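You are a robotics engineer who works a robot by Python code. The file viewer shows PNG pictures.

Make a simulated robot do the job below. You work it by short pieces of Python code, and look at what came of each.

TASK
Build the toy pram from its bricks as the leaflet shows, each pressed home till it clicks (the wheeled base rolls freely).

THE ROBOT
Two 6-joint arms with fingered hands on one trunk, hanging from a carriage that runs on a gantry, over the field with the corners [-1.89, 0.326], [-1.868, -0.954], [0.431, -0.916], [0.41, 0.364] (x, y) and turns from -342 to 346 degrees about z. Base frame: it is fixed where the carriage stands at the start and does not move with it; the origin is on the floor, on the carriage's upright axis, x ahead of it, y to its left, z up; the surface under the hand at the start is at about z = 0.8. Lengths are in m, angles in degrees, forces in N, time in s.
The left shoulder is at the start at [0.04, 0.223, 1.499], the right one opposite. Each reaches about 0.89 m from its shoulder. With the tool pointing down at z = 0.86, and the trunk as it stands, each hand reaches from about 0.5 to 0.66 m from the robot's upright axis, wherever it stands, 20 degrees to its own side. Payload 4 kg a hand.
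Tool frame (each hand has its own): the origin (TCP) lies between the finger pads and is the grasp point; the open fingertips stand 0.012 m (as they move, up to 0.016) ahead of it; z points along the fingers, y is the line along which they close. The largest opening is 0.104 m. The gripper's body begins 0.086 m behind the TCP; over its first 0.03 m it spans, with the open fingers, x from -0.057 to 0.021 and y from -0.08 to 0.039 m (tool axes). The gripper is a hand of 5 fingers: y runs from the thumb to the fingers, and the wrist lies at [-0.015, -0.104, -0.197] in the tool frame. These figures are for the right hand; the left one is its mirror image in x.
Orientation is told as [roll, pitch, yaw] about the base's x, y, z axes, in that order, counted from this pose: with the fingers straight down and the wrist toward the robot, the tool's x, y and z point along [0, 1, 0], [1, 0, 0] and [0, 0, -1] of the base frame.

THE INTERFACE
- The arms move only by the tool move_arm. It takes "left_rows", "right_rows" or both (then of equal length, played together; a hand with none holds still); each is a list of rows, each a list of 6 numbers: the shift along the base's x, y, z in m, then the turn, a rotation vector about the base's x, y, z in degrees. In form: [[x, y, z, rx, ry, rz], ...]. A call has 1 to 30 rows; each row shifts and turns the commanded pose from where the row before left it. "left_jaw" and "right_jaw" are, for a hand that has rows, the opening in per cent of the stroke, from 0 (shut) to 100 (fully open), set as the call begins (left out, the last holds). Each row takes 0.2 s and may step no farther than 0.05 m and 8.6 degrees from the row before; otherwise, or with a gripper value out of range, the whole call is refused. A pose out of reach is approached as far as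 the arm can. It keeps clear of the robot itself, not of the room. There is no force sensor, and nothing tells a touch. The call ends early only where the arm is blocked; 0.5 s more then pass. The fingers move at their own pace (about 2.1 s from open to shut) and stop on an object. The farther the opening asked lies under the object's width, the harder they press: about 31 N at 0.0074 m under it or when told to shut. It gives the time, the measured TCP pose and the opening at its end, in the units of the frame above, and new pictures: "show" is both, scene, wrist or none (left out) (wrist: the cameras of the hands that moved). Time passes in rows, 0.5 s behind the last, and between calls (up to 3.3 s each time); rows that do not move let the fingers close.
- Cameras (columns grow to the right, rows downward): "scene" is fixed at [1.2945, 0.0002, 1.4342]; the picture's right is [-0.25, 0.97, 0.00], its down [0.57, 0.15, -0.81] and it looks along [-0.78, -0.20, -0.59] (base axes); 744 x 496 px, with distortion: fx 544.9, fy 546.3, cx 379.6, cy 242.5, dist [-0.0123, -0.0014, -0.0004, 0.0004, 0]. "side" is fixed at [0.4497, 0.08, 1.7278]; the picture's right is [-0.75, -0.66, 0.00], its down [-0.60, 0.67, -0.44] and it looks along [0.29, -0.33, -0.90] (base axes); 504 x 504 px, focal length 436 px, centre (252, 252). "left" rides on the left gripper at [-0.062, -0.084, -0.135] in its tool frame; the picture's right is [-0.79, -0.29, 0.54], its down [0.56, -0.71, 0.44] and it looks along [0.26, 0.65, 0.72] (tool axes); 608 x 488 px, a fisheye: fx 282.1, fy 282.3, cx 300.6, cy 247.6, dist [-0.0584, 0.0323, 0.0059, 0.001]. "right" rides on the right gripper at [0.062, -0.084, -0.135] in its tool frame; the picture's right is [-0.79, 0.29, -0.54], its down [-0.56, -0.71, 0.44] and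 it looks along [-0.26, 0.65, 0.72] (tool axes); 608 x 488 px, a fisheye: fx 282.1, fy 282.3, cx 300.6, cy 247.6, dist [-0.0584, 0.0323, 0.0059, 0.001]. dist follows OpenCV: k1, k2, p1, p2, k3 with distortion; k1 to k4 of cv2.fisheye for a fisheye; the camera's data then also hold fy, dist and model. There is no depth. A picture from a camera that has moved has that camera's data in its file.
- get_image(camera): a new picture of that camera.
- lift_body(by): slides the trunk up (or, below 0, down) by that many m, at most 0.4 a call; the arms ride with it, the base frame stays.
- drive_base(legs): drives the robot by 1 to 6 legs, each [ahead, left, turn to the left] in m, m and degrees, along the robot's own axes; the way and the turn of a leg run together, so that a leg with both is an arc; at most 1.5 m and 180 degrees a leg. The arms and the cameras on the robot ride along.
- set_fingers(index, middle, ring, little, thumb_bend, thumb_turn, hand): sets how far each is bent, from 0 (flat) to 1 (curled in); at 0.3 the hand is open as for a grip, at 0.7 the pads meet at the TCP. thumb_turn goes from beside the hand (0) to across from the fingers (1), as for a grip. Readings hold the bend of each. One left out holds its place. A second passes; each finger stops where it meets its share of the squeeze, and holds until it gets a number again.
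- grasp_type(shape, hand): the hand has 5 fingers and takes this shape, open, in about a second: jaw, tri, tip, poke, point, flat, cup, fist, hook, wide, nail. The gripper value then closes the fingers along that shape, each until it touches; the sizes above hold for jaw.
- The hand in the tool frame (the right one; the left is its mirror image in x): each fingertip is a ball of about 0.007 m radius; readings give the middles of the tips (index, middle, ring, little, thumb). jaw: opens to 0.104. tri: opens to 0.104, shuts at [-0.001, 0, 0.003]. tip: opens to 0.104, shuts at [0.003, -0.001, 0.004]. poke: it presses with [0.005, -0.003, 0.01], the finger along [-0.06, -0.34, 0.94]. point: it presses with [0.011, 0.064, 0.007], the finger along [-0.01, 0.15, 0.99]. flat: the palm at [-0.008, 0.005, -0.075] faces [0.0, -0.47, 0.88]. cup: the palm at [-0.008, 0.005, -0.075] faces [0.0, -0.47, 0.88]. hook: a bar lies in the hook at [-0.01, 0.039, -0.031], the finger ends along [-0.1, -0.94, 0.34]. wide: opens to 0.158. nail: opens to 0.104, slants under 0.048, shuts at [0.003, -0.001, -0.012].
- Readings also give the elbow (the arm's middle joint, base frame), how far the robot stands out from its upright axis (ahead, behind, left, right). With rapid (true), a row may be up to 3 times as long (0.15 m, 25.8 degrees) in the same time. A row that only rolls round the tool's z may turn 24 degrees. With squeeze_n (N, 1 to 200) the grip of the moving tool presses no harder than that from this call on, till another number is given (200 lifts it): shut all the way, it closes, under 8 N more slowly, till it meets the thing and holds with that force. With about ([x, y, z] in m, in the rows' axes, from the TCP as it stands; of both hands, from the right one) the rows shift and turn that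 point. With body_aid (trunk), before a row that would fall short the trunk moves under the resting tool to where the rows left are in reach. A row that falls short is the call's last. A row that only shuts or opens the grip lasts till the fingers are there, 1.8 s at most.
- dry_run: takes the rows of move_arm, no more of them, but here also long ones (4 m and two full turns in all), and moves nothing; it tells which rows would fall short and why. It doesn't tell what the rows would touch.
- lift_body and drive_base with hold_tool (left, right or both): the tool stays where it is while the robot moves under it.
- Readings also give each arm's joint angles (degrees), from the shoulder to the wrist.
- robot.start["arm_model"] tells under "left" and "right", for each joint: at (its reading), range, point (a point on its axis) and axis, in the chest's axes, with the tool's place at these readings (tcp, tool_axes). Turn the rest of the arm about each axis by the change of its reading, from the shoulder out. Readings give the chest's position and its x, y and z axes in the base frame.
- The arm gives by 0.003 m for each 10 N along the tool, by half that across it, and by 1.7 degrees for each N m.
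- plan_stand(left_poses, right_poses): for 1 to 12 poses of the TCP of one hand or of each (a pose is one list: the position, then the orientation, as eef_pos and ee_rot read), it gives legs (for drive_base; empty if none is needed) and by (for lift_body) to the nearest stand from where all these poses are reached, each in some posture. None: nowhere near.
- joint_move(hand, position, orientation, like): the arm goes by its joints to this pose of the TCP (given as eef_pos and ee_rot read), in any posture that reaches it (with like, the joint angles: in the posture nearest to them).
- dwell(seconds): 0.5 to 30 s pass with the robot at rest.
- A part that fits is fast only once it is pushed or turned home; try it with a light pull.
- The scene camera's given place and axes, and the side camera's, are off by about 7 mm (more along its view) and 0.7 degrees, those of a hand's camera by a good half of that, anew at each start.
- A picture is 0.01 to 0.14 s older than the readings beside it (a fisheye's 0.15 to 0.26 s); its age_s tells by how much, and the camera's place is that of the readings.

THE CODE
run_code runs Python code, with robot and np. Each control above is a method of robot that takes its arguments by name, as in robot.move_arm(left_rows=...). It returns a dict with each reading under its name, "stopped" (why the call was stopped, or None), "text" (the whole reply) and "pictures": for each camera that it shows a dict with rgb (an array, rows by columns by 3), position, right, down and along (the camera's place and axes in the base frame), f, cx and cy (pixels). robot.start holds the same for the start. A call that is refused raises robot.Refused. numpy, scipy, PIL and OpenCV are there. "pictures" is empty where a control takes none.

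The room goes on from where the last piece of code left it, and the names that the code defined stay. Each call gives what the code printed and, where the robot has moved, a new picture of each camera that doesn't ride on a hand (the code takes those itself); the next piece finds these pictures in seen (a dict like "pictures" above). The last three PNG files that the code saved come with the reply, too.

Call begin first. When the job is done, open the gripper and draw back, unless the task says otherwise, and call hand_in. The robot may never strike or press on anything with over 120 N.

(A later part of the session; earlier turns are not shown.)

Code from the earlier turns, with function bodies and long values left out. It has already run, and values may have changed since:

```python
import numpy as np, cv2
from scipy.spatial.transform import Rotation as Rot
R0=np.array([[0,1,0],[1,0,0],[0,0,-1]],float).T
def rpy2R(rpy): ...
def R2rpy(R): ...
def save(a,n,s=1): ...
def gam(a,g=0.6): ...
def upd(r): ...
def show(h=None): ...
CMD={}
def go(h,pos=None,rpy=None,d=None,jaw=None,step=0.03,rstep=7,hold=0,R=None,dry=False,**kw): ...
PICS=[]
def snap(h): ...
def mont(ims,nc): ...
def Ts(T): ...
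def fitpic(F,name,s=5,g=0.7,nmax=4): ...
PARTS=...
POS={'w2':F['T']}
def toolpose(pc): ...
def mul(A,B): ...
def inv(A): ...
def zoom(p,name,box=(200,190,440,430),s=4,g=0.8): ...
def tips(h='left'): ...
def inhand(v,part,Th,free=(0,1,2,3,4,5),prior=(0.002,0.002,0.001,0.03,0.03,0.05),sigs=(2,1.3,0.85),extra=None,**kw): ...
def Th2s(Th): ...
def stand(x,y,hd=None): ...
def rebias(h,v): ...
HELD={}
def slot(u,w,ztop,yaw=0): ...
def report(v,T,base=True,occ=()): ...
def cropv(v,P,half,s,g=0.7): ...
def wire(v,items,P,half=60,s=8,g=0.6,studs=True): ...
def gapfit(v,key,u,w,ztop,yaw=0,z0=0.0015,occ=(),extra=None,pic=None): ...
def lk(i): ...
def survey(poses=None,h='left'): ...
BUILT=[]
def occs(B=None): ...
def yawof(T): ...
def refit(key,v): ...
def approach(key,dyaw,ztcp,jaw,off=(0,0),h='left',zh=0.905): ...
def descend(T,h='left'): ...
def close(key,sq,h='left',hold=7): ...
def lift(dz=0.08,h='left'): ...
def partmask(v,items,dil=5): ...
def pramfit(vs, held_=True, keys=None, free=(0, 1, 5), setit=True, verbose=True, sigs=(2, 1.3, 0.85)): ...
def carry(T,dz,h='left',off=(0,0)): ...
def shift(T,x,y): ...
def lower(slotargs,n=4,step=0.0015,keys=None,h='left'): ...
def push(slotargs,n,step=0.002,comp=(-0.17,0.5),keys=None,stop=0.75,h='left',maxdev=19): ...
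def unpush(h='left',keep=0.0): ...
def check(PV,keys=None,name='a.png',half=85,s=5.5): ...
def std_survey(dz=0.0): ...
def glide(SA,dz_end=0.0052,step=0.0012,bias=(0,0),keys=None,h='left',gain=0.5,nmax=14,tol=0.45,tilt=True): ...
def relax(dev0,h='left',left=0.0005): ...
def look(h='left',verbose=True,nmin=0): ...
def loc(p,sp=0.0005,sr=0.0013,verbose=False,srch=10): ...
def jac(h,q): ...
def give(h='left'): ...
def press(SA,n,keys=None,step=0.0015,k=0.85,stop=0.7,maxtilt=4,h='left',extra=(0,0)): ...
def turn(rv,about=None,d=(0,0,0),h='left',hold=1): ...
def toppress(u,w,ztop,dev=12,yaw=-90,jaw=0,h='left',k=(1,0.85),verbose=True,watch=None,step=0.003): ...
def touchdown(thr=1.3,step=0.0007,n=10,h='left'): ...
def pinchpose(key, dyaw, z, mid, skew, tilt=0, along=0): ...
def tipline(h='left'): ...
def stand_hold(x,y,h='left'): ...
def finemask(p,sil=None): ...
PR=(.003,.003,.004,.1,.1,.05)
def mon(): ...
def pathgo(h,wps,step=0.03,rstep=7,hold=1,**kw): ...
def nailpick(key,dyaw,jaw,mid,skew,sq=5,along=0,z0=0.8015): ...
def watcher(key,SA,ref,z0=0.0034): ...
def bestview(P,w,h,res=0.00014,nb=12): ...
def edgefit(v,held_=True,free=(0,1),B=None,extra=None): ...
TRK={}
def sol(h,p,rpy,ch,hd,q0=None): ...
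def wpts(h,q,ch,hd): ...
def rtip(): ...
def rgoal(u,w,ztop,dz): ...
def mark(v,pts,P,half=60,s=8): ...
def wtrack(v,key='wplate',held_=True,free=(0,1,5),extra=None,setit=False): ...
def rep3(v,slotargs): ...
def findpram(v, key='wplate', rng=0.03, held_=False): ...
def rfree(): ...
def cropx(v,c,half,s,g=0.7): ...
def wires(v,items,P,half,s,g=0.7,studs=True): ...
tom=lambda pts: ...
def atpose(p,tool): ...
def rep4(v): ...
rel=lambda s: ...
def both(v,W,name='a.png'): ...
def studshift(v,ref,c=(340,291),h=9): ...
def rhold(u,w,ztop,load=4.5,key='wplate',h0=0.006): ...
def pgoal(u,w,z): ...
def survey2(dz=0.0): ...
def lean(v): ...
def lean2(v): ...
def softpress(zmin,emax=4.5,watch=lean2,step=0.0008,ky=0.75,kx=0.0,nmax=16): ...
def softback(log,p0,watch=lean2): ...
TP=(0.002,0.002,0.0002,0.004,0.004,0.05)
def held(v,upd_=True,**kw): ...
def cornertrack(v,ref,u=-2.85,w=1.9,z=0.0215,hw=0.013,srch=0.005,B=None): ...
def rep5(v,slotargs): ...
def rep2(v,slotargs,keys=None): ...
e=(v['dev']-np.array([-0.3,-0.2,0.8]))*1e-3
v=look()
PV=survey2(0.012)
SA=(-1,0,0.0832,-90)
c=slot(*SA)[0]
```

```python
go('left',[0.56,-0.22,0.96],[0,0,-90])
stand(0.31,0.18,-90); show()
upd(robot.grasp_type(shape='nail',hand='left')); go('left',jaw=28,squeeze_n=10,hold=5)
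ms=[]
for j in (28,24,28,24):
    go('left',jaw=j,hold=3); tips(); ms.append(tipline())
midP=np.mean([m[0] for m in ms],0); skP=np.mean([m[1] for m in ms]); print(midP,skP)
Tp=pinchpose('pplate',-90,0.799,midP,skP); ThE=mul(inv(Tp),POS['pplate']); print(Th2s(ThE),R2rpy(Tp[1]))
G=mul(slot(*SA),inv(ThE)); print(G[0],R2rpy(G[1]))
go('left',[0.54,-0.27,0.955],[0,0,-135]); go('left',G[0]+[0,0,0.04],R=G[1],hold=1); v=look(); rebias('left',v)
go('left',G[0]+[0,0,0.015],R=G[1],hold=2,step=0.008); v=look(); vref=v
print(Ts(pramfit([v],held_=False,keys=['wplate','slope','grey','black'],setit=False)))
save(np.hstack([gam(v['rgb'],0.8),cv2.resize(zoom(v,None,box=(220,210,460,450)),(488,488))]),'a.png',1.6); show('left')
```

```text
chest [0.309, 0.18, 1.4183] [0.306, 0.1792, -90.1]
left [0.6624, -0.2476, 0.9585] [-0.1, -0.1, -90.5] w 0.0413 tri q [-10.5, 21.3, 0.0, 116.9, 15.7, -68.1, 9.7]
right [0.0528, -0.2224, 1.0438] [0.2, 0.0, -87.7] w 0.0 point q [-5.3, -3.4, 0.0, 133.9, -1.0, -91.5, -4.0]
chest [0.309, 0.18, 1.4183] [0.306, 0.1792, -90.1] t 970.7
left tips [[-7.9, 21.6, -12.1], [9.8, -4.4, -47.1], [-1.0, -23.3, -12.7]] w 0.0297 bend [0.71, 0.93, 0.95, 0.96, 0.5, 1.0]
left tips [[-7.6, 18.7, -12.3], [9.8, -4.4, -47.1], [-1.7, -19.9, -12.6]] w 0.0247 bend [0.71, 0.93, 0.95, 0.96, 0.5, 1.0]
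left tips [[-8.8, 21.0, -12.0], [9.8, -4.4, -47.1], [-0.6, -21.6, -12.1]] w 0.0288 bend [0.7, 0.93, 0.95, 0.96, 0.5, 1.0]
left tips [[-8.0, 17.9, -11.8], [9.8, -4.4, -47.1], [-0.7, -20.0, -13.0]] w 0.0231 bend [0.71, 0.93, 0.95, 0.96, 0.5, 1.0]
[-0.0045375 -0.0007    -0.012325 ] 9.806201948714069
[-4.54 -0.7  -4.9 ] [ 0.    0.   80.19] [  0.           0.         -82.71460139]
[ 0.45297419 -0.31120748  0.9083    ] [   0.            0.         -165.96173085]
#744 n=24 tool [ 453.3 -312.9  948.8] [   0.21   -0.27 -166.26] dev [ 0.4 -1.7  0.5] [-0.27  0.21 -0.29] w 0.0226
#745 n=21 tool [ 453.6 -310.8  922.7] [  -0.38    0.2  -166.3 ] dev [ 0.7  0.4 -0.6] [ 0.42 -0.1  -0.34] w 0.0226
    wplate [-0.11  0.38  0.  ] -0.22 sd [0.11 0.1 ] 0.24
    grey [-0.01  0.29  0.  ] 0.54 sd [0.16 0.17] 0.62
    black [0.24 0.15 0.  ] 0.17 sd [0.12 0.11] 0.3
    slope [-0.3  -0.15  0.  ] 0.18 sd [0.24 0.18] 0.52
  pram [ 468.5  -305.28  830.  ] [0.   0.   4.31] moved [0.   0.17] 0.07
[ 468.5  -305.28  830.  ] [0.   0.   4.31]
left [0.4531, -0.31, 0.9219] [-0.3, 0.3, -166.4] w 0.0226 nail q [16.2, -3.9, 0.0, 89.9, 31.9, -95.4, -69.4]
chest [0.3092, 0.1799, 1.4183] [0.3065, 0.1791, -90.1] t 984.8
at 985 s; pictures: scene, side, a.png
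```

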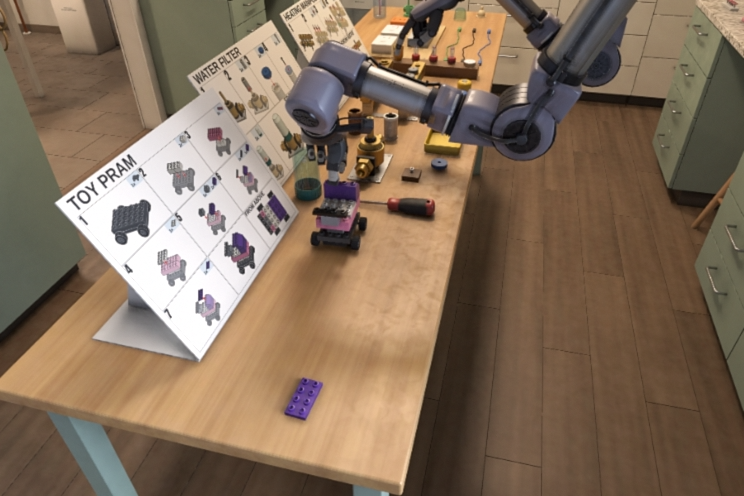

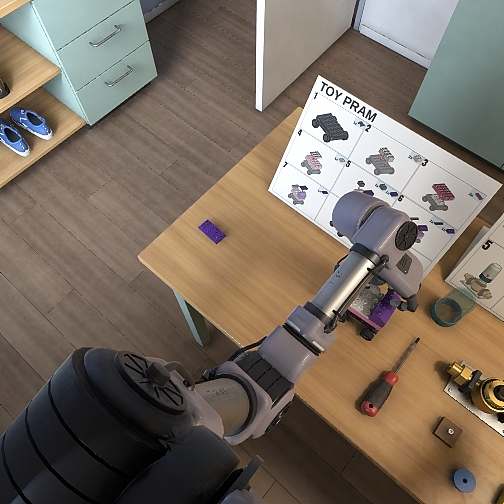

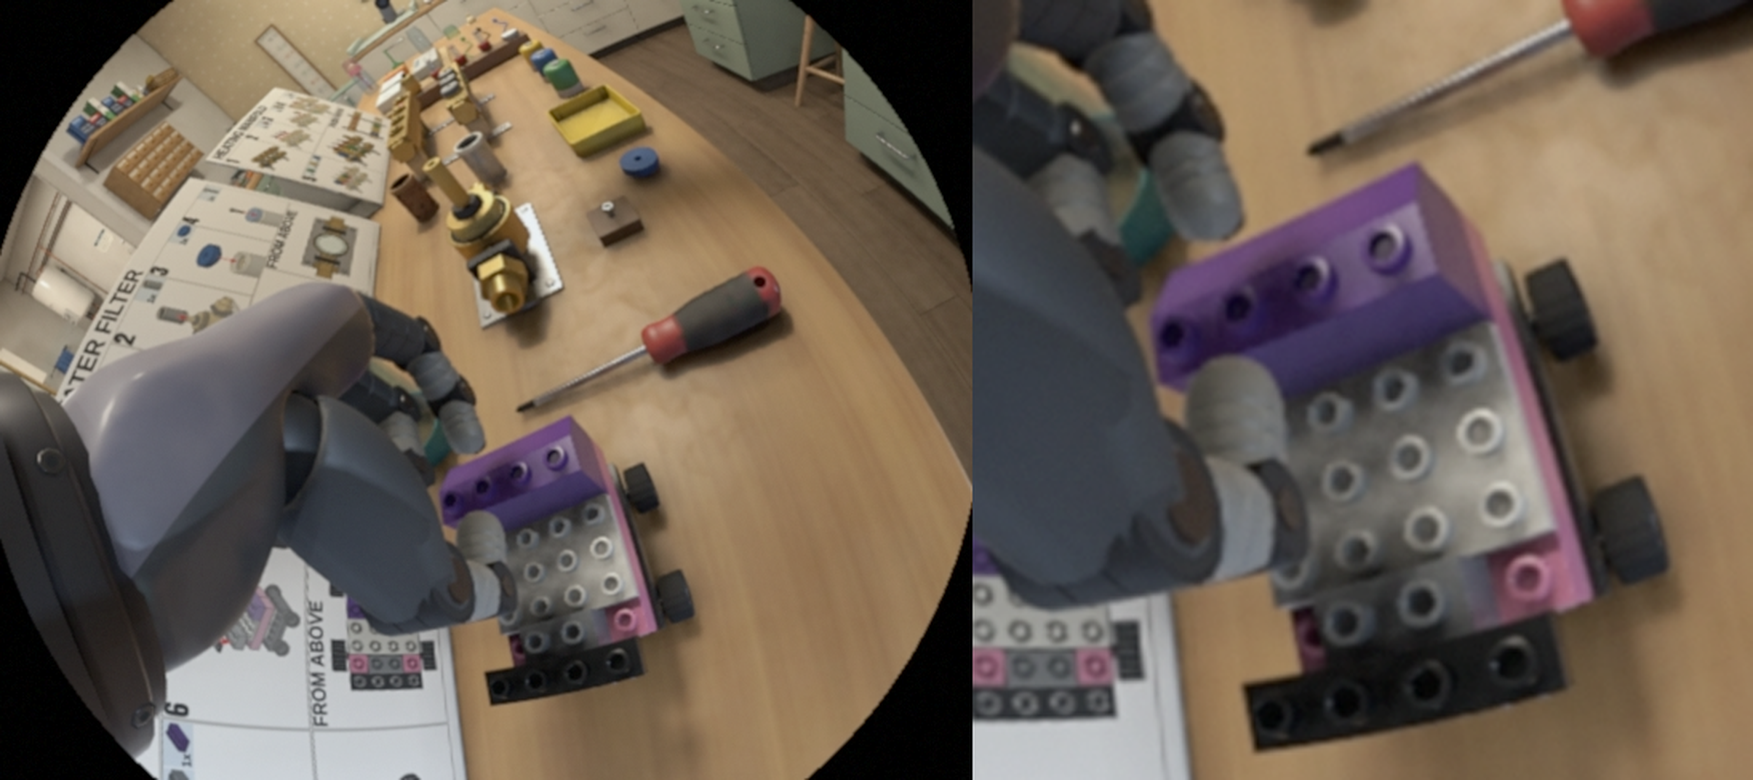

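```python
go('left',d=[0,0,0.03]); go('left',[0.56,-0.25,0.955],[0,0,-130],jaw=42); go('left',[0.76,-0.23,0.92],[0,0,-90])
T=pinchpose('pplate',-90,0.88,midP,skP); go('left',T[0],R=T[1],hold=1); v=look(); rebias('left',v); refit('pplate',v)
T=pinchpose('pplate',-90,0.835,midP,skP); go('left',T[0],R=T[1],hold=2,step=0.015); v=look(); refit('pplate',v)
T=pinchpose('pplate',-90,0.812,midP,skP); go('left',T[0],R=T[1],hold=2,step=0.008); v=look(); refit('pplate',v); tips()
a=zoom(v,None,s=3)
v=nailpick('pplate',-90,42,midP,skP); vflat=v; b=zoom(v,None,s=3); ims=[a,b]
go('left',d=[0,0,0.016],step=0.008,hold=1); v=mon(); ims.append(zoom(v,None,s=3))
for i in range(3): go('left',hold=5); v=mon()
ims.append(zoom(v,None,s=3)); save(mont(ims,2),'a.png'); fitpic(HELD['F'],'c.png')
```

```text
#746 n=34 tool [ 860.7 -228.6  880. ] [ -0.31   0.36 -82.96] dev [-1.8  2.8  0. ] [ 0.32  0.35 -0.25] w 0.0414
refit pplate [ 857.34 -231.33  803.9 ] [ 0.    0.   -2.77] shift [-0.52 -0.09  0.  ]
#747 n=25 tool [ 864.4 -231.9  833.8] [ -0.19  -0.05 -82.93] dev [ 2.4 -0.4 -1.2] [-0.08  0.18  0.03] w 0.0414
refit pplate [ 857.52 -231.52  803.9 ] [ 0.    0.   -2.75] shift [ 0.18 -0.19  0.  ]
#748 n=14 tool [ 865.1 -231.8  811.3] [ -0.13  -0.09 -82.87] dev [ 3.  -0.2 -0.7] [-0.11  0.12  0.07] w 0.0414
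refit pplate [ 857.51 -231.53  803.9 ] [ 0.    0.   -2.49] shift [-0.02 -0.    0.  ]
left tips [[-8.6, 28.2, -11.9], [9.8, -4.4, -47.1], [0.7, -29.9, -12.8]] w 0.0414 bend [0.63, 0.93, 0.95, 0.96, 0.41, 1.0]
servo 4 left over [-0.25  0.01  0.09] [ 0.06 -0.02  0.14] dev [ 2.3 -1.5 -1.8] n 13
down 0.795481468698986
left tips [[-7.8, 18.7, -13.0], [10.4, -3.8, -54.5], [-0.2, -22.1, -13.8]] w 0.0289 bend [0.71, 0.97, 1.0, 1.0, 0.5, 1.0]
#765 n=12 tool [ 862.4 -232.6  794. ] [  0.33  -0.08 -82.93] dev [ 2.3 -2.4  0.8] [-0.19 -0.16 -0.17] w 0.0289
[-4.68 -1.61 -9.92] [ 0.03  0.34 80.44] [-4.01  0.1  -8.91] [ 0.16 -0.2  79.86]
1003.9 [-3.78 -0.27 -4.41] [-0.64 -2.24 80.76] [ 858.73 -230.86  812.54] [-0.54 -2.68 -2.11] [[-8.3, 17.9, -12.0], [0.1, -22.2, -12.4]] 0.0268
1005.2 [-3.91 -0.15 -4.21] [-0.49 -2.54 80.8 ] [ 858.54 -230.87  812.41] [-0.4  -2.94 -2.11] [[-8.3, 17.9, -12.0], [0.1, -22.2, -12.4]] 0.0268
1006.5 [-3.59  0.34 -3.44] [-0.97 -2.9  80.97] [ 858.87 -231.28  811.57] [-0.89 -3.29 -1.94] [[-8.3, 17.9, -12.0], [0.1, -22.2, -12.4]] 0.0268
1007.8 [-3.56  0.35 -3.44] [-1.1  -3.03 81.03] [ 858.91 -231.32  811.59] [-1.02 -3.44 -1.88] [[-8.3, 17.9, -12.0], [0.1, -22.2, -12.4]] 0.0268
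at 1008 s; pictures: scene, side, a.png, c.png
```

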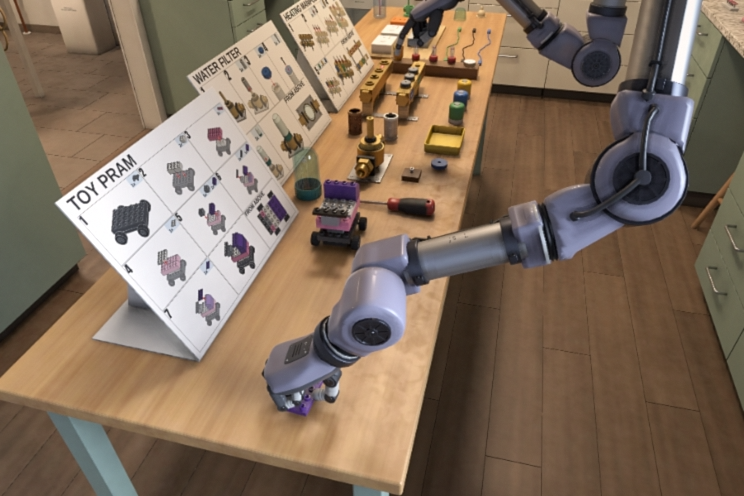

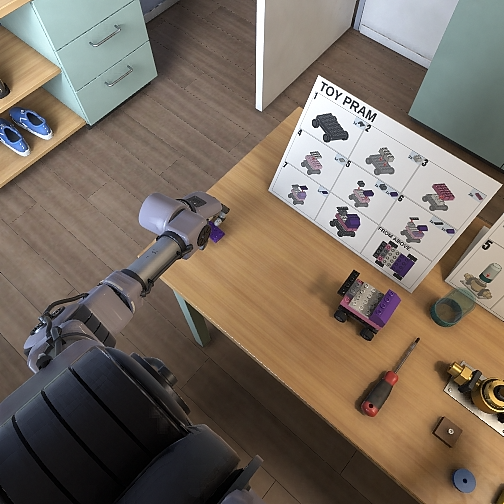

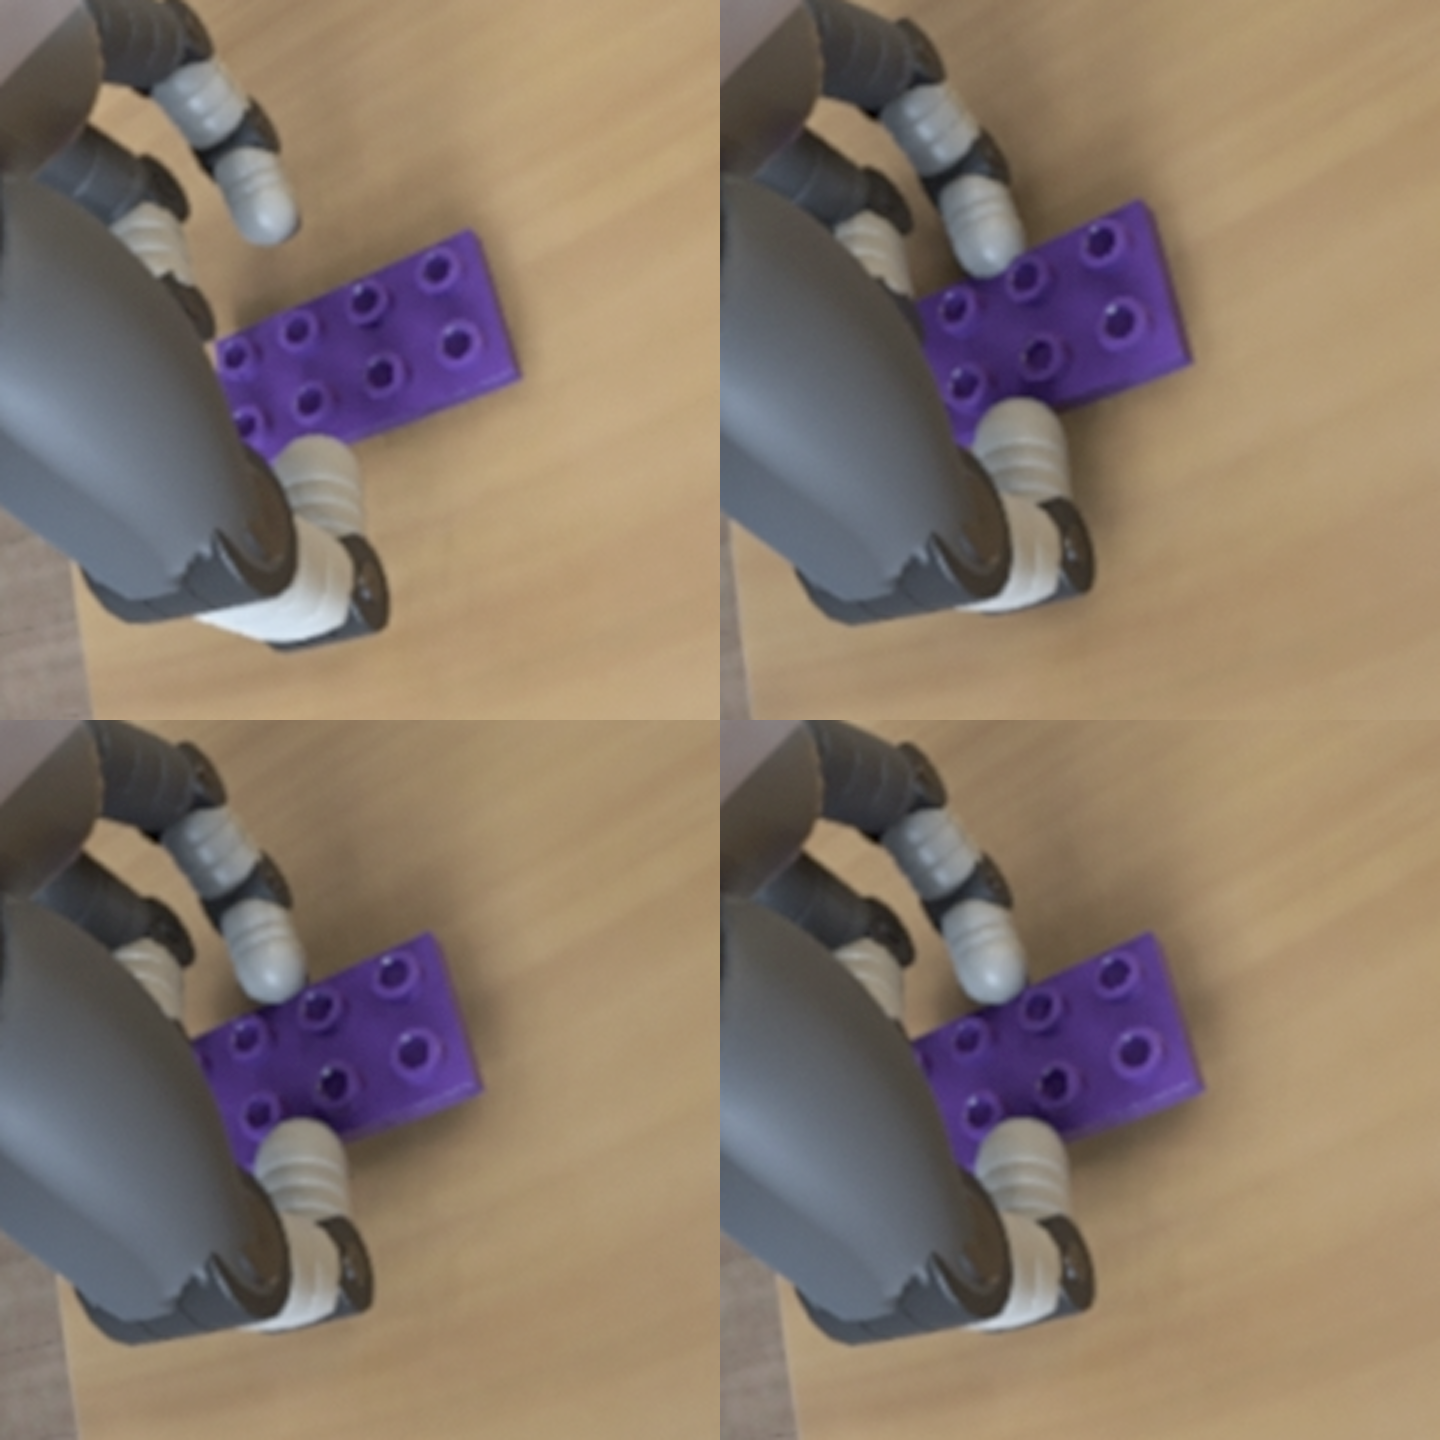

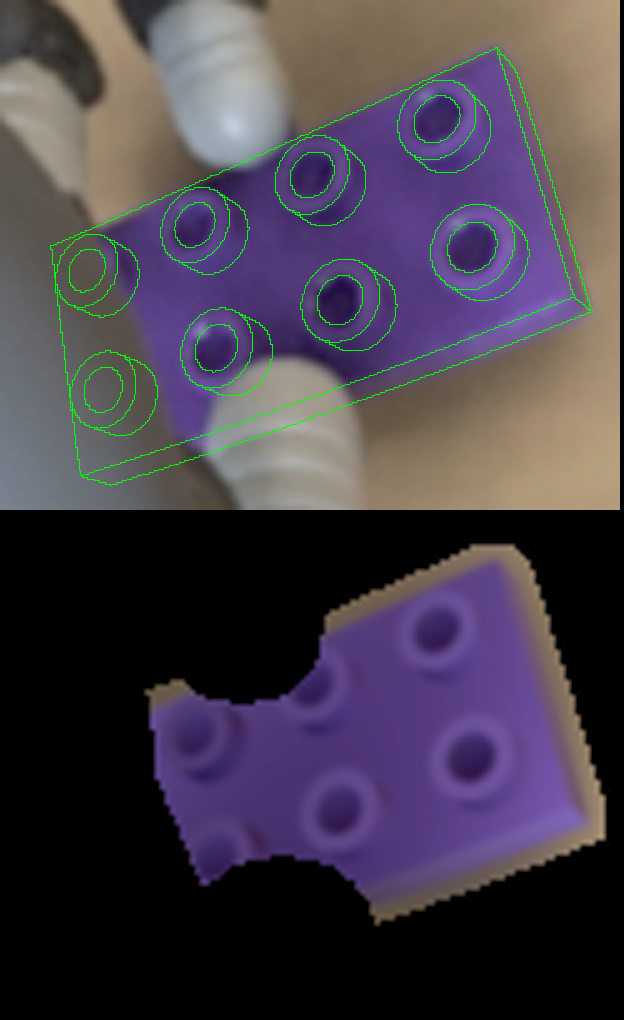

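```python
import inspect
import glob,os,re
fs=sorted(glob.glob('/workdir/runs/start0/lib*.py'),key=os.path.getmtime)
for f in fs: 
    s=open(f).read(); print(f,len(s),re.findall(r'^def (\w+)',s,flags=re.M))
print(os.getcwd())
```

```text
/workdir/runs/start0/lib.py 2794 ['rpy2R', 'R2rpy', 'camK', 'camR', 'rays', 'onz', 'proj', 'tri', 'rect', 'save', 'gam']
/workdir/runs/start0/lib2.py 1027 ['fk', 'ik']
/workdir/runs/start0/lib3.py 500 ['upd', 'pose', 'show']
/workdir/runs/start0/lib4.py 1554 ['sync', 'mkrows', 'go', 'err', 'snap']
/workdir/runs/start0/lib5.py 2415 ['handmask', 'gray', 'rectm', 'subpix', 'corr', 'leafobs']
/workdir/runs/start0/lib6.py 8051 ['cast', 'corners', 'mv', 'fit', 'Tz', 'Ts', 'fitpic']
/workdir/runs/start0/lib7.py 1972 ['cast']
/workdir/runs/start0/lib8.py 2911 ['camtool', 'toolpose', 'mul', 'inv', 'mkmap', 'mapobs', 'loc']
/workdir/runs/start0/lib9.py 1397 ['look', 'servo', 'zoom', 'tips']
/workdir/runs/start0/lib10.py 2257 ['finemask', 'silh', 'inhand', 'Th2s']
/workdir/runs/start0/lib11.py 725 ['chestT', 'ride', 'stand', 'rebias']
/workdir/runs/start0/lib12.py 1436 ['slot', 'held', 'relerr', 'align']
/workdir/runs/start0/lib13.py 878 ['look', 'basefit', 'report']
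/workdir/runs/start0/lib15.py 1578 ['occs', 'yawof', 'refit', 'approach', 'descend', 'close', 'lift']
/workdir/runs/start0/lib16.py 2222 ['partmask', 'held', 'pramfit', 'carry', 'shift']
/workdir/runs/start0/lib17.py 1207 ['rep2', 'lower', 'push', 'unpush']
/workdir/runs/start0/lib18.py 1119 ['check', 'std_survey']
/workdir/runs/start0/lib19.py 769 ['glide']
/workdir/runs/start0/lib20.py 171 ['relax']
/workdir/runs/start0/lib21.py 1188 ['loc']
/workdir/runs/start0/lib22.py 609 ['rep2']
/workdir/runs/start0/lib23.py 352 ['press']
/workdir/runs/start0/lib24.py 1114 ['toppress']
/workdir/runs/start0/lib25.py 473 ['pinchpose', 'tipline']
/workdir/runs/start0/lib26.py 275 ['stand_hold']
/workdir/runs/start0/lib27.py 1108 ['finemask']
/workdir/runs/start0/lib28.py 1459 ['pathgo', 'nailpick', 'held']
/workdir/runs/start0/lib29.py 1324 ['watcher']
/workdir/runs/start0/lib30.py 605 ['edgefit']
/workdir/runs/start0/lib31.py 656 ['rep2']
/workdir/runs/start0/lib32.py 595 ['wtrack']
/workdir/runs/start0/lib33.py 691 ['rep3', 'rep2']
/workdir/runs/start0/lib34.py 979 ['findpram']
/workdir/runs/start0/lib35.py 848 ['rhold', 'rfree']
/workdir/runs/start0/lib36.py 823 ['rhold']
/workdir/runs/start0/lib37.py 539 ['cornertrack']
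/workdir/runs/start0/lib38.py 714 ['rep5', 'rep2']
/workdir/runs/start0
at 1008 s; pictures: none, as the robot has not moved
```

```python
v=mon(); print(CMD['left'][0],R2rpy(CMD['left'][1])); print(Ts(POS['base']),SA,BUILT)
sc=snap('scene'); 
save(mont([gam(v['rgb'],0.8),zoom(v,None,s=2)],2),'a.png'); save(sc['rgb'],'b.png')
G=mul(slot(*SA),inv(HELD['Th'])); print(G[0],R2rpy(G[1]))
save(gam(vref['rgb'],0.8),'c.png')
```

```text
1007.8 [-3.69  0.15 -3.69] [-0.94 -2.69 80.96] [ 858.74 -231.14  811.84] [-0.86 -3.09 -1.96] [[-8.3, 17.9, -12.0], [0.1, -22.2, -12.4]] 0.0268
[ 0.86007343 -0.23019399  0.80921795] [  0.1962922    0.12614439 -82.75342643]
[ 468.51 -305.45  830.  ] [0.   0.   4.23] (-1, 0, 0.0832, -90) [('w2', -1, 0, 0.0192, 0), ('w1', 1, 0, 0.0192, 0), ('pink1', 0, -1, 0.0384, 0), ('pink2', 0, 1, 0.0384, 0), ('wplate', 0.5, 0, 0.0448, -90), ('pbrick', -2, 0, 0.0576, 90), ('grey', 3, 0, 0.0576, 0), ('black', 3.5, 0, 0.064, -90), ('slope', -2, 0, 0.0768, -90)]
Traceback (most recent call last):
  File "code161", line 3, in <module>
    save(mont([gam(v['rgb'],0.8),zoom(v,None,s=2)],2),'a.png'); save(sc['rgb'],'b.png')
         ~~~~^^^^^^^^^^^^^^^^^^^^^^^^^^^^^^^^^^^^^^^^
  File "code12", line 11, in mont
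    return np.vstack([np.hstack(ims[i:i+nc]) for i in range(0,len(ims),nc)])
                      ~~~~~~~~~^^^^^^^^^^^^^
ValueError: all the input array dimensions except for the concatenation axis must match exactly, but along dimension 0, the array at index 0 has size 488 and the array at index 1 has size 480
at 1008 s; pictures: none, as the robot has not moved
```

```python
save(np.hstack([gam(v['rgb'],0.8),gam(vref['rgb'],0.8)]),'a.png'); save(sc['rgb'],'b.png'); zoom(v,'c.png')
G=mul(slot(*SA),inv(HELD['Th'])); print(G[0],R2rpy(G[1]))
```

```text
[ 0.45359639 -0.31001148  0.90935225] [  -2.51212413    1.35572406 -166.73185876]
at 1008 s; pictures: a.png, b.png, c.png
```

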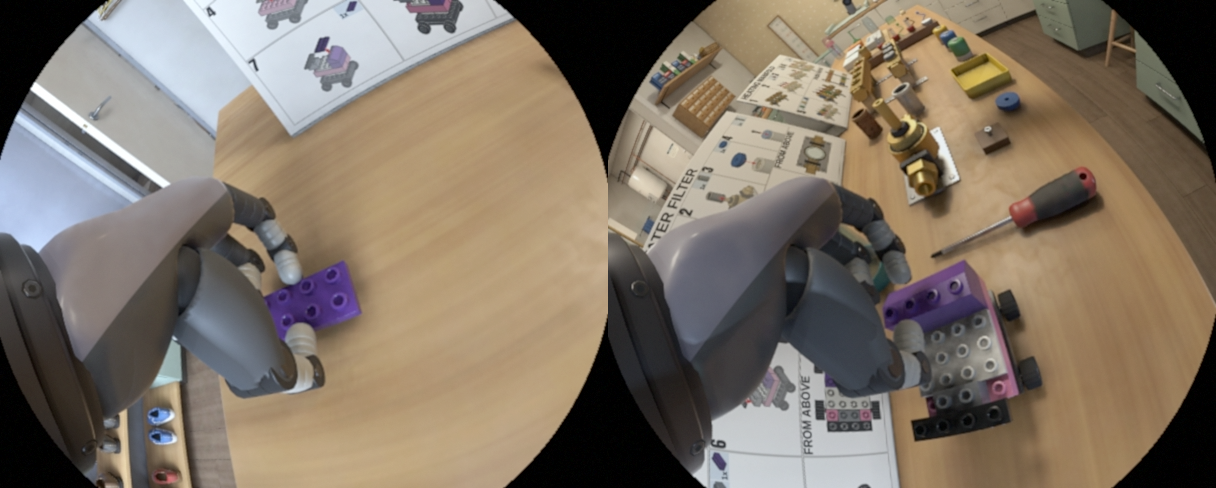

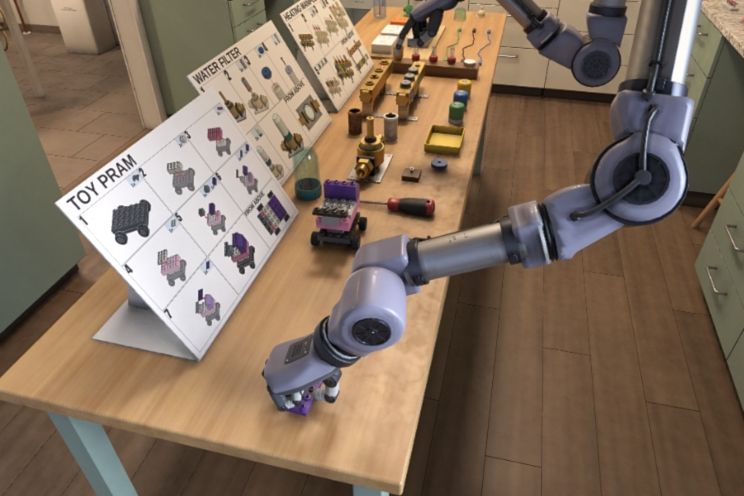

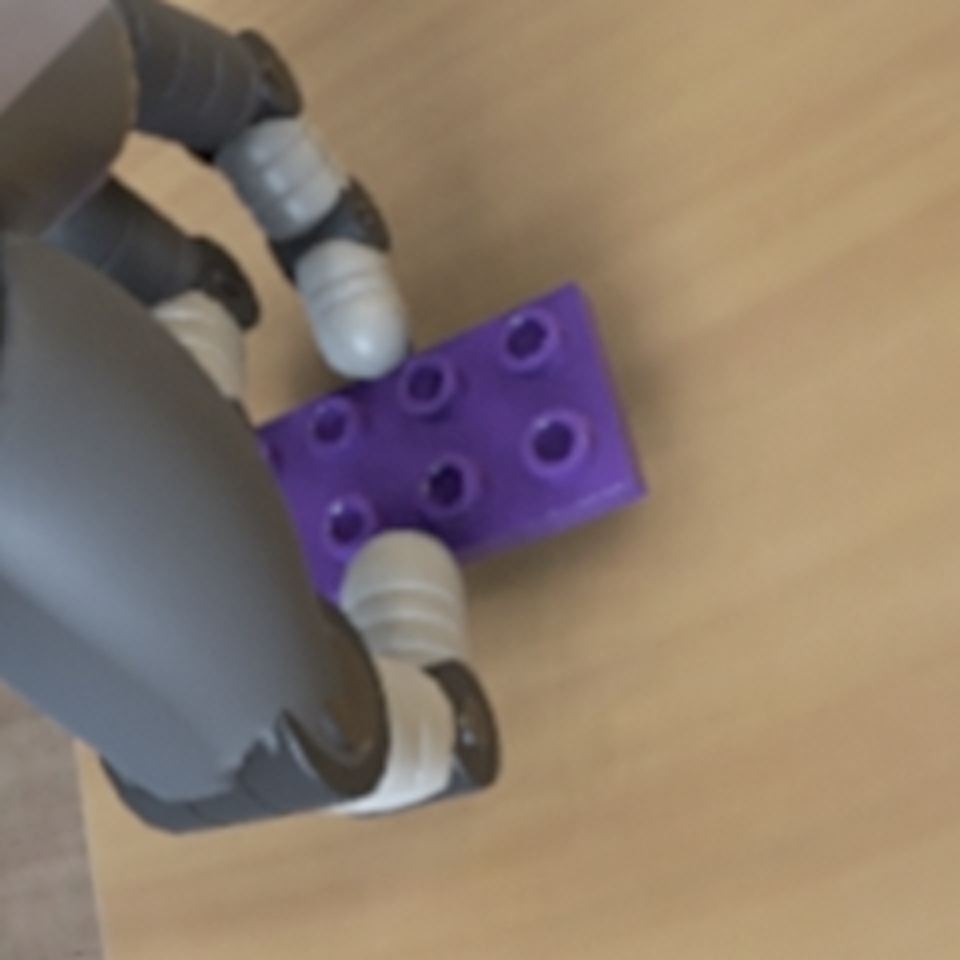

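```python
p0,R0_=CMD['left']
go('left',[0.74,-0.232,p0[2]+0.004],step=0.015,hold=1); v=mon()
go('left',[0.62,-0.232,p0[2]+0.004],rpy=[0,0,-110],step=0.015,rstep=3.5,hold=1); v=mon(); rebias('left',v)
save(gam(v['rgb'],0.8),'a.png'); zoom(v,'b.png')
```

```text
1010.0 [-4.07 -0.39 -4.36] [-0.71 -3.05 81.15] [ 741.05 -233.19  816.39] [-0.66 -3.5  -1.67] [[-8.3, 17.9, -12.0], [0.1, -22.2, -12.4]] 0.0268
1012.2 [-4.16 -0.92 -4.98] [-0.62 -3.84 81.33] [ 618.16 -230.84  816.89] [ -0.69  -3.85 -28.72] [[-8.3, 17.9, -12.0], [0.1, -22.2, -12.4]] 0.0268
at 1012 s; pictures: scene, side, a.png, b.png
```

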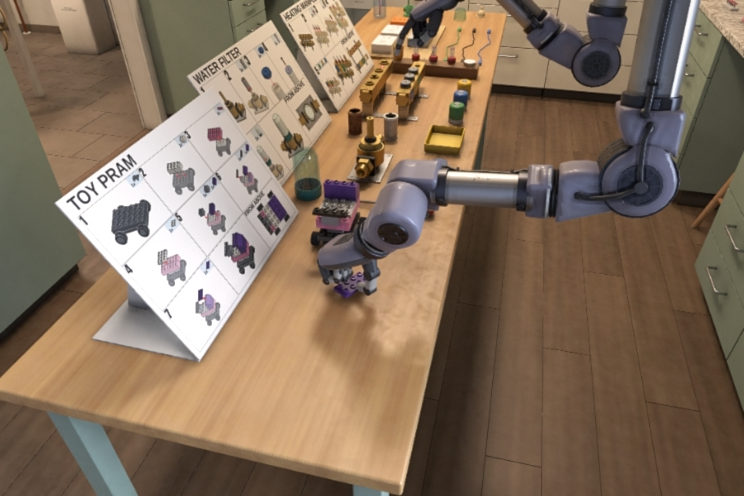

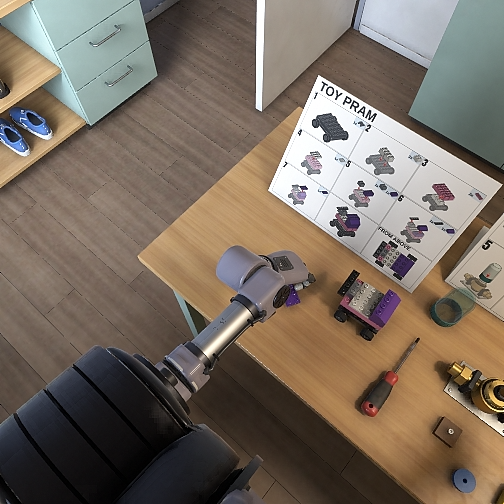

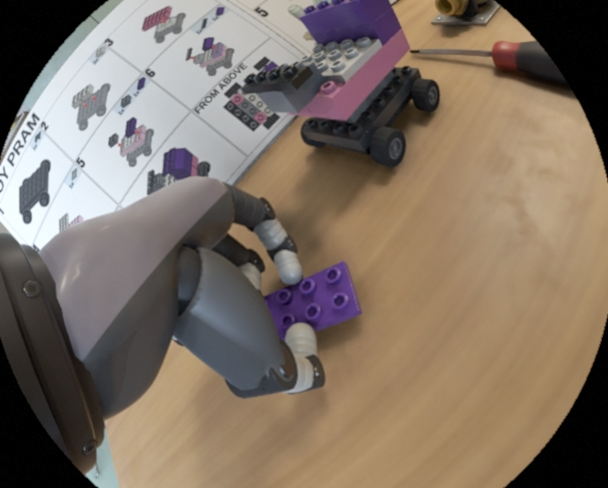

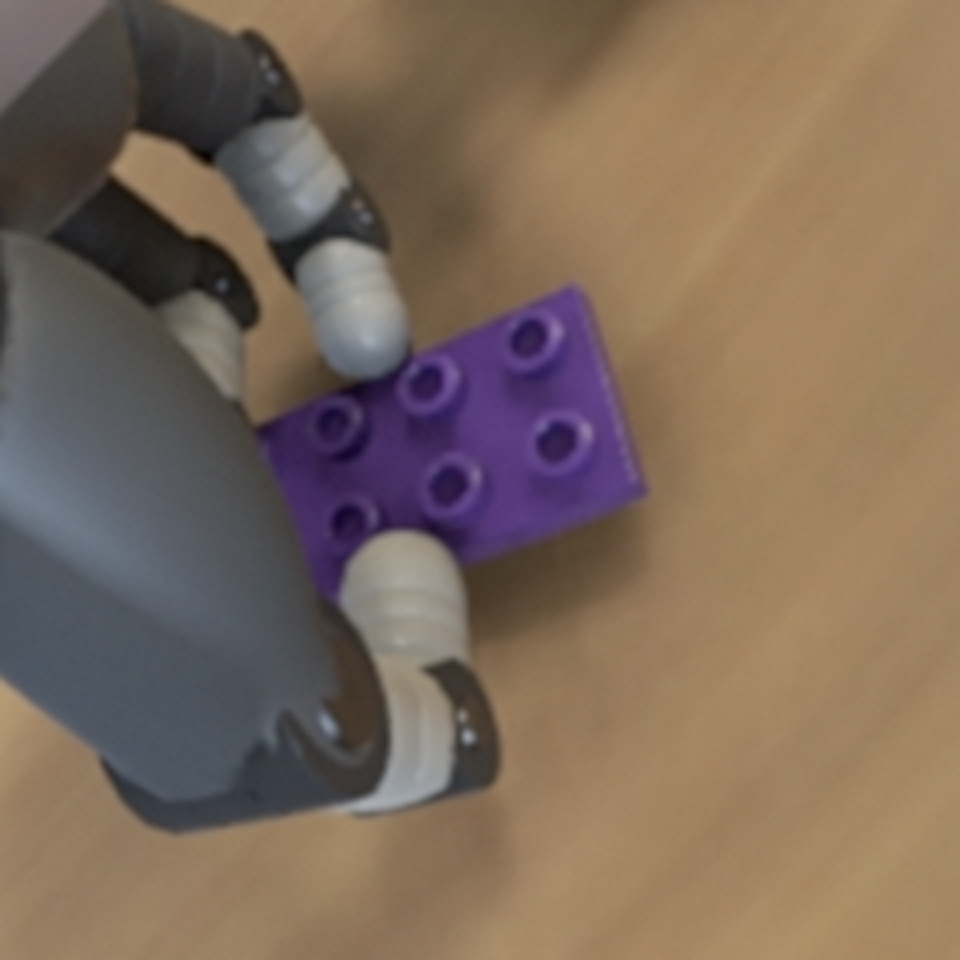

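```python
G=mul(slot(*SA),inv(HELD['Th'])); print(G[0],R2rpy(G[1]))
pathgo('left',[([0.60,-0.24,0.88],rpy2R([0,0,-125])),([0.56,-0.26,0.942],rpy2R([0,0,-145])),(G[0]+[0,0,0.03],G[1])],step=0.016,rstep=4,hold=1)
v=mon(); rebias('left',v); print(v['n'],v['dev'],v['devr'])
save(gam(v['rgb'],0.8),'a.png'); zoom(v,'b.png')
```

```text
[ 0.45262114 -0.31055238  0.90794493] [  -3.70447397    1.18765988 -167.11826935]
1016.3 [-5.19 -4.47 -9.99] [ 3.03 -4.38 82.53] [ 455.84 -306.83  949.92] [  3.72  -0.59 -84.45] [[-8.3, 17.9, -12.0], [0.1, -22.2, -12.4]] 0.0264
20 [ 0.09179063 -1.66541852  1.57992505] [-0.04421949 -0.00308733  0.1363496 ]
at 1016 s; pictures: scene, side, a.png, b.png
```

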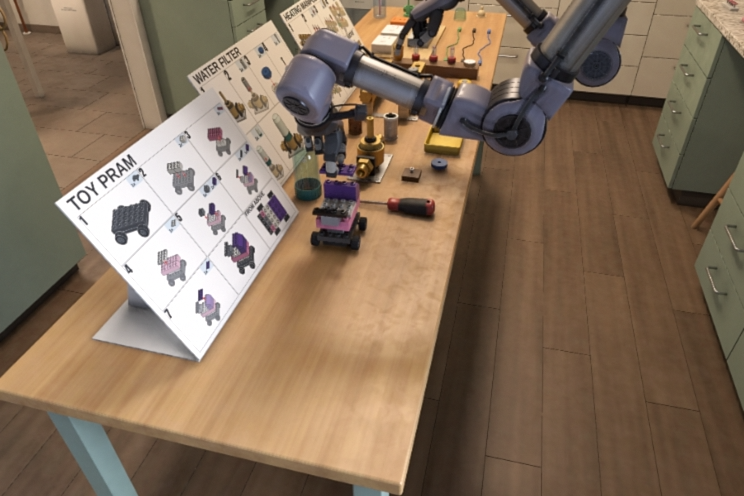

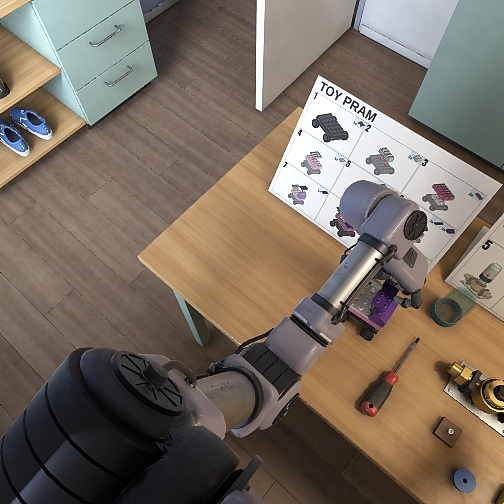

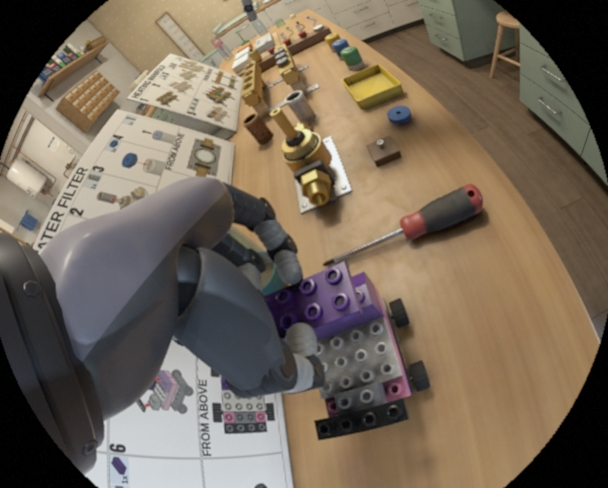

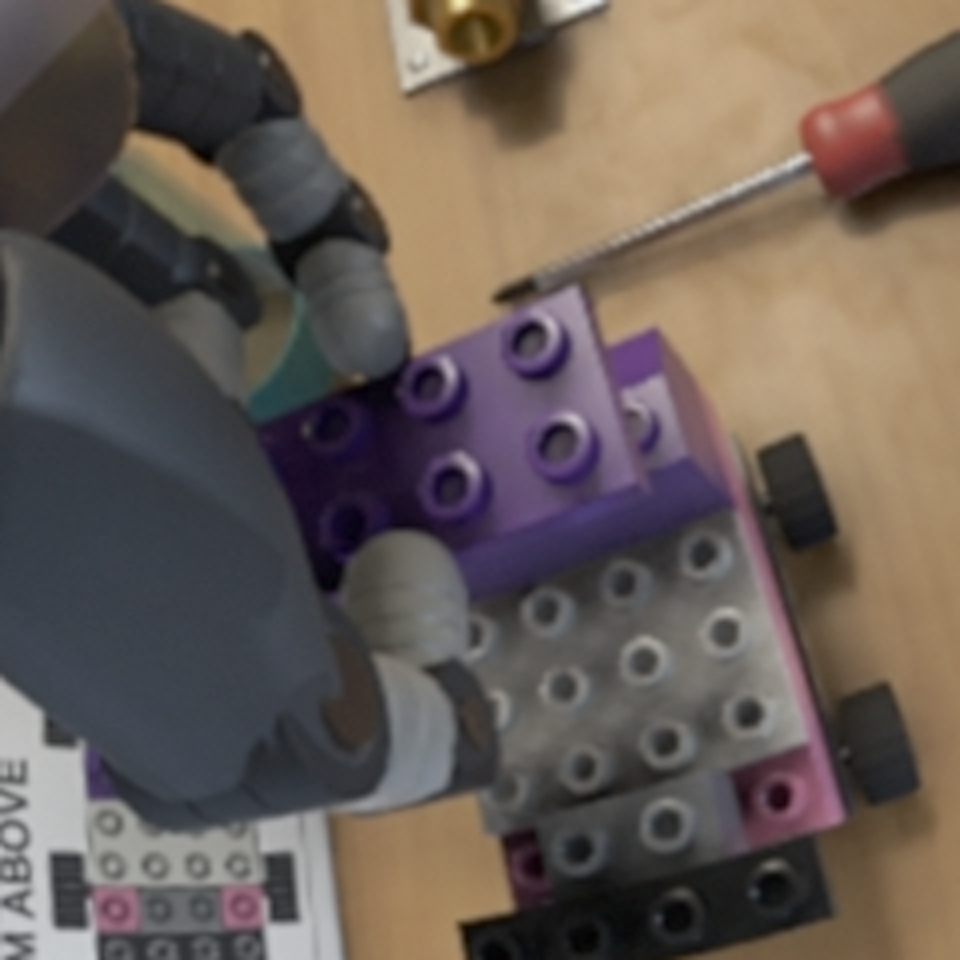

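```python
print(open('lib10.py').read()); print(PR,TP)
def ThOf(x,y,z,e): return (np.array([x,y,z])*1e-3,R0.T@Rot.from_euler('xyz',e,degrees=True).as_matrix())
T0=ThOf(-4.1,-1.0,-5.0,[-0.6,-3.5,81.3]); print(Th2s(T0))
vA=v
ims=[]
for pid in [PICS[-1]['id']-k for k in range(0,6)]:
    p=PICS[pid]
    if p['cam']!='left': continue
    vv=loc(p); vv['tool']=toolpose(vv); vv['raw']=p
    for so in (True,False):
        F=inhand(vv,PARTS['pplate'],T0,prior=(0.002,0.002,0.0004,0.03,0.03,0.03),sigs=(1.3,0.85),studs_only=so)
        print(pid,so,Th2s(F['T']),(F['sd'][:3]*1e3).round(2),np.degrees(F['sd'][3:]).round(2))
```

```text
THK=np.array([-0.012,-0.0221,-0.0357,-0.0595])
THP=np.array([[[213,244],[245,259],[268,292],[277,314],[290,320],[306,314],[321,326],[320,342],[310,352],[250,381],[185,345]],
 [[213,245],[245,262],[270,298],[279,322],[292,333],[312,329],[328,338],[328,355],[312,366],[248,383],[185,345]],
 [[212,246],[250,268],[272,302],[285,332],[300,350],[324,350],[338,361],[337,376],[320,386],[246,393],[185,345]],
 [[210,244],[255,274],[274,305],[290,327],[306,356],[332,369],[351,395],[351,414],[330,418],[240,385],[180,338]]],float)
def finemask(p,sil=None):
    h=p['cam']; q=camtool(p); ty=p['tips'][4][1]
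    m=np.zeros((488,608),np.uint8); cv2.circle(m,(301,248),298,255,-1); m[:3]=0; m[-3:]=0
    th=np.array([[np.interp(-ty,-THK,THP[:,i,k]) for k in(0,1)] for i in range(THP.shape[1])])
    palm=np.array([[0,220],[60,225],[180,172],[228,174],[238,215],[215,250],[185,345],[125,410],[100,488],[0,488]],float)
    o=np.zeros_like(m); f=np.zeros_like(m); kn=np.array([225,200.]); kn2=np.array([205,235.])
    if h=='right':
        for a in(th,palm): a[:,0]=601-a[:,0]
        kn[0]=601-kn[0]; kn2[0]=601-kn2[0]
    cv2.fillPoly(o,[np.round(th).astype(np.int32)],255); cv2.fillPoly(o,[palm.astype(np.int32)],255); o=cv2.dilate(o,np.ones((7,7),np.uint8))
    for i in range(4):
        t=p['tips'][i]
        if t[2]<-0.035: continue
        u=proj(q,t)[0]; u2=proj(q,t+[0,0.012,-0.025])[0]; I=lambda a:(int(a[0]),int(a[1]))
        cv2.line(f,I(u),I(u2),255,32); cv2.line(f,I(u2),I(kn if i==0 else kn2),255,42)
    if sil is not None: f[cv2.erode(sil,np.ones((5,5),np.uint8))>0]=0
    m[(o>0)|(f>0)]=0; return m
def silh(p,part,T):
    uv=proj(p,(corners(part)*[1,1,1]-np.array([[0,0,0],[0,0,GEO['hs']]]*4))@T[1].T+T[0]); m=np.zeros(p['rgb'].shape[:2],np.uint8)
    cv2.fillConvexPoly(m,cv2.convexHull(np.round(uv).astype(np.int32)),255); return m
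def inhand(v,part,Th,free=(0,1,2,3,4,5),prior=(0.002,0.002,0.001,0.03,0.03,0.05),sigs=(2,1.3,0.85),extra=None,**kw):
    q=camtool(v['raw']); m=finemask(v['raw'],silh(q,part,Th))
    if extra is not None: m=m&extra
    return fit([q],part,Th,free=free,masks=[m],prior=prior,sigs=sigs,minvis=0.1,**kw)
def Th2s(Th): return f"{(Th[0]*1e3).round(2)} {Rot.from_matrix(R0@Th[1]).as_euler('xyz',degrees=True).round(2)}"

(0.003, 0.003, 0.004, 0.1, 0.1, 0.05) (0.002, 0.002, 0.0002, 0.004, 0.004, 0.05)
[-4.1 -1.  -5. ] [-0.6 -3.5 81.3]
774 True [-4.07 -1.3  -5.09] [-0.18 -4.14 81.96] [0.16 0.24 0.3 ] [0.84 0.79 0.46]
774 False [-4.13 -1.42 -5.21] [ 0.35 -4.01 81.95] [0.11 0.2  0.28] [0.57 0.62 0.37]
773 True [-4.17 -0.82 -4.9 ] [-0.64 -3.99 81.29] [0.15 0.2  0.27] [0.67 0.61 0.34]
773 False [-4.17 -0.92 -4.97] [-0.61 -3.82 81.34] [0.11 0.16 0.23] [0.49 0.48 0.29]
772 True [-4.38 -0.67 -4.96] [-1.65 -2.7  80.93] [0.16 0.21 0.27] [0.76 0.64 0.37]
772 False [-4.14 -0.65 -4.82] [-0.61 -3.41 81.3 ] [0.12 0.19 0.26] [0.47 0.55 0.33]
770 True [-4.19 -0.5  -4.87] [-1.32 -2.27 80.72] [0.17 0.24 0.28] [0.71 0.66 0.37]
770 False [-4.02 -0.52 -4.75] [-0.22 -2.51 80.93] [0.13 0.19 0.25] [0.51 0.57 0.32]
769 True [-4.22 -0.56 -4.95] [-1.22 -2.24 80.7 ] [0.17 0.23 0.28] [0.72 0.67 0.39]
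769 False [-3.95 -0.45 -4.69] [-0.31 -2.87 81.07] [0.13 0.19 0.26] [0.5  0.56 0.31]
at 1016 s; pictures: none, as the robot has not moved
```

```python
TP=(0.002,0.002,0.0002,0.006,0.02,0.05)
HELD['Th']=ThOf(-4.1,-1.25,-5.05,[-0.4,-4.1,81.8]); HELD['lock']=HELD['Th']; HELD['so']=True; HELD['extra']=None
TRK.clear(); 
B=wtrack(v); print(Ts(B),TRK['F']['sd'])
B2=pramfit([v],setit=False)
d,r,zl,B=rep2(v,SA,'trk')
Ws=mul(v['tool'],HELD['Th'])
save(wires(v,[(PARTS['pplate'],Ws,(0,255,0))]+[(PARTS[b[0]],slot(*b[1:]),(255,255,0)) for b in BUILT if b[0] in('wplate','slope','black')],slot(0,0,0.07,0)[0],95,5),'a.png')
```

```text
[ 468.7  -305.21  830.  ] [0.   0.   4.02] [0.00012949 0.00012076 0.00444391]
    pink2 [ 0.44 -0.21  0.  ] 0.52 sd [0.36 0.72] 1.14
    wplate [0.23 0.21 0.  ] -0.24 sd [0.13 0.12] 0.25
    pbrick [0. 0. 0.] 0.0 sd [3. 3.] 1.72
    grey [0.35 0.4  0.  ] 0.49 sd [0.19 0.15] 0.58
    black [0.54 0.2  0.  ] 0.09 sd [0.15 0.14] 0.34
    slope [0.08 0.04 0.  ] -0.08 sd [0.44 0.22] 0.97
  pram [ 468.85 -305.23  830.  ] [0.   0.   4.29] moved [0.36 0.2 ] 0.06
#774 n20 rel [ 0.14 -2.09 31.67] zlock 33.58 [-0.5 -0.4  1. ] dev [ 0.1 -1.7  1.6] inhand [-4.04 -1.26 -5.08] [-0.31 -4.32 81.97] pram [0.2 0.2] -0.22
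at 1016 s; pictures: a.png
```

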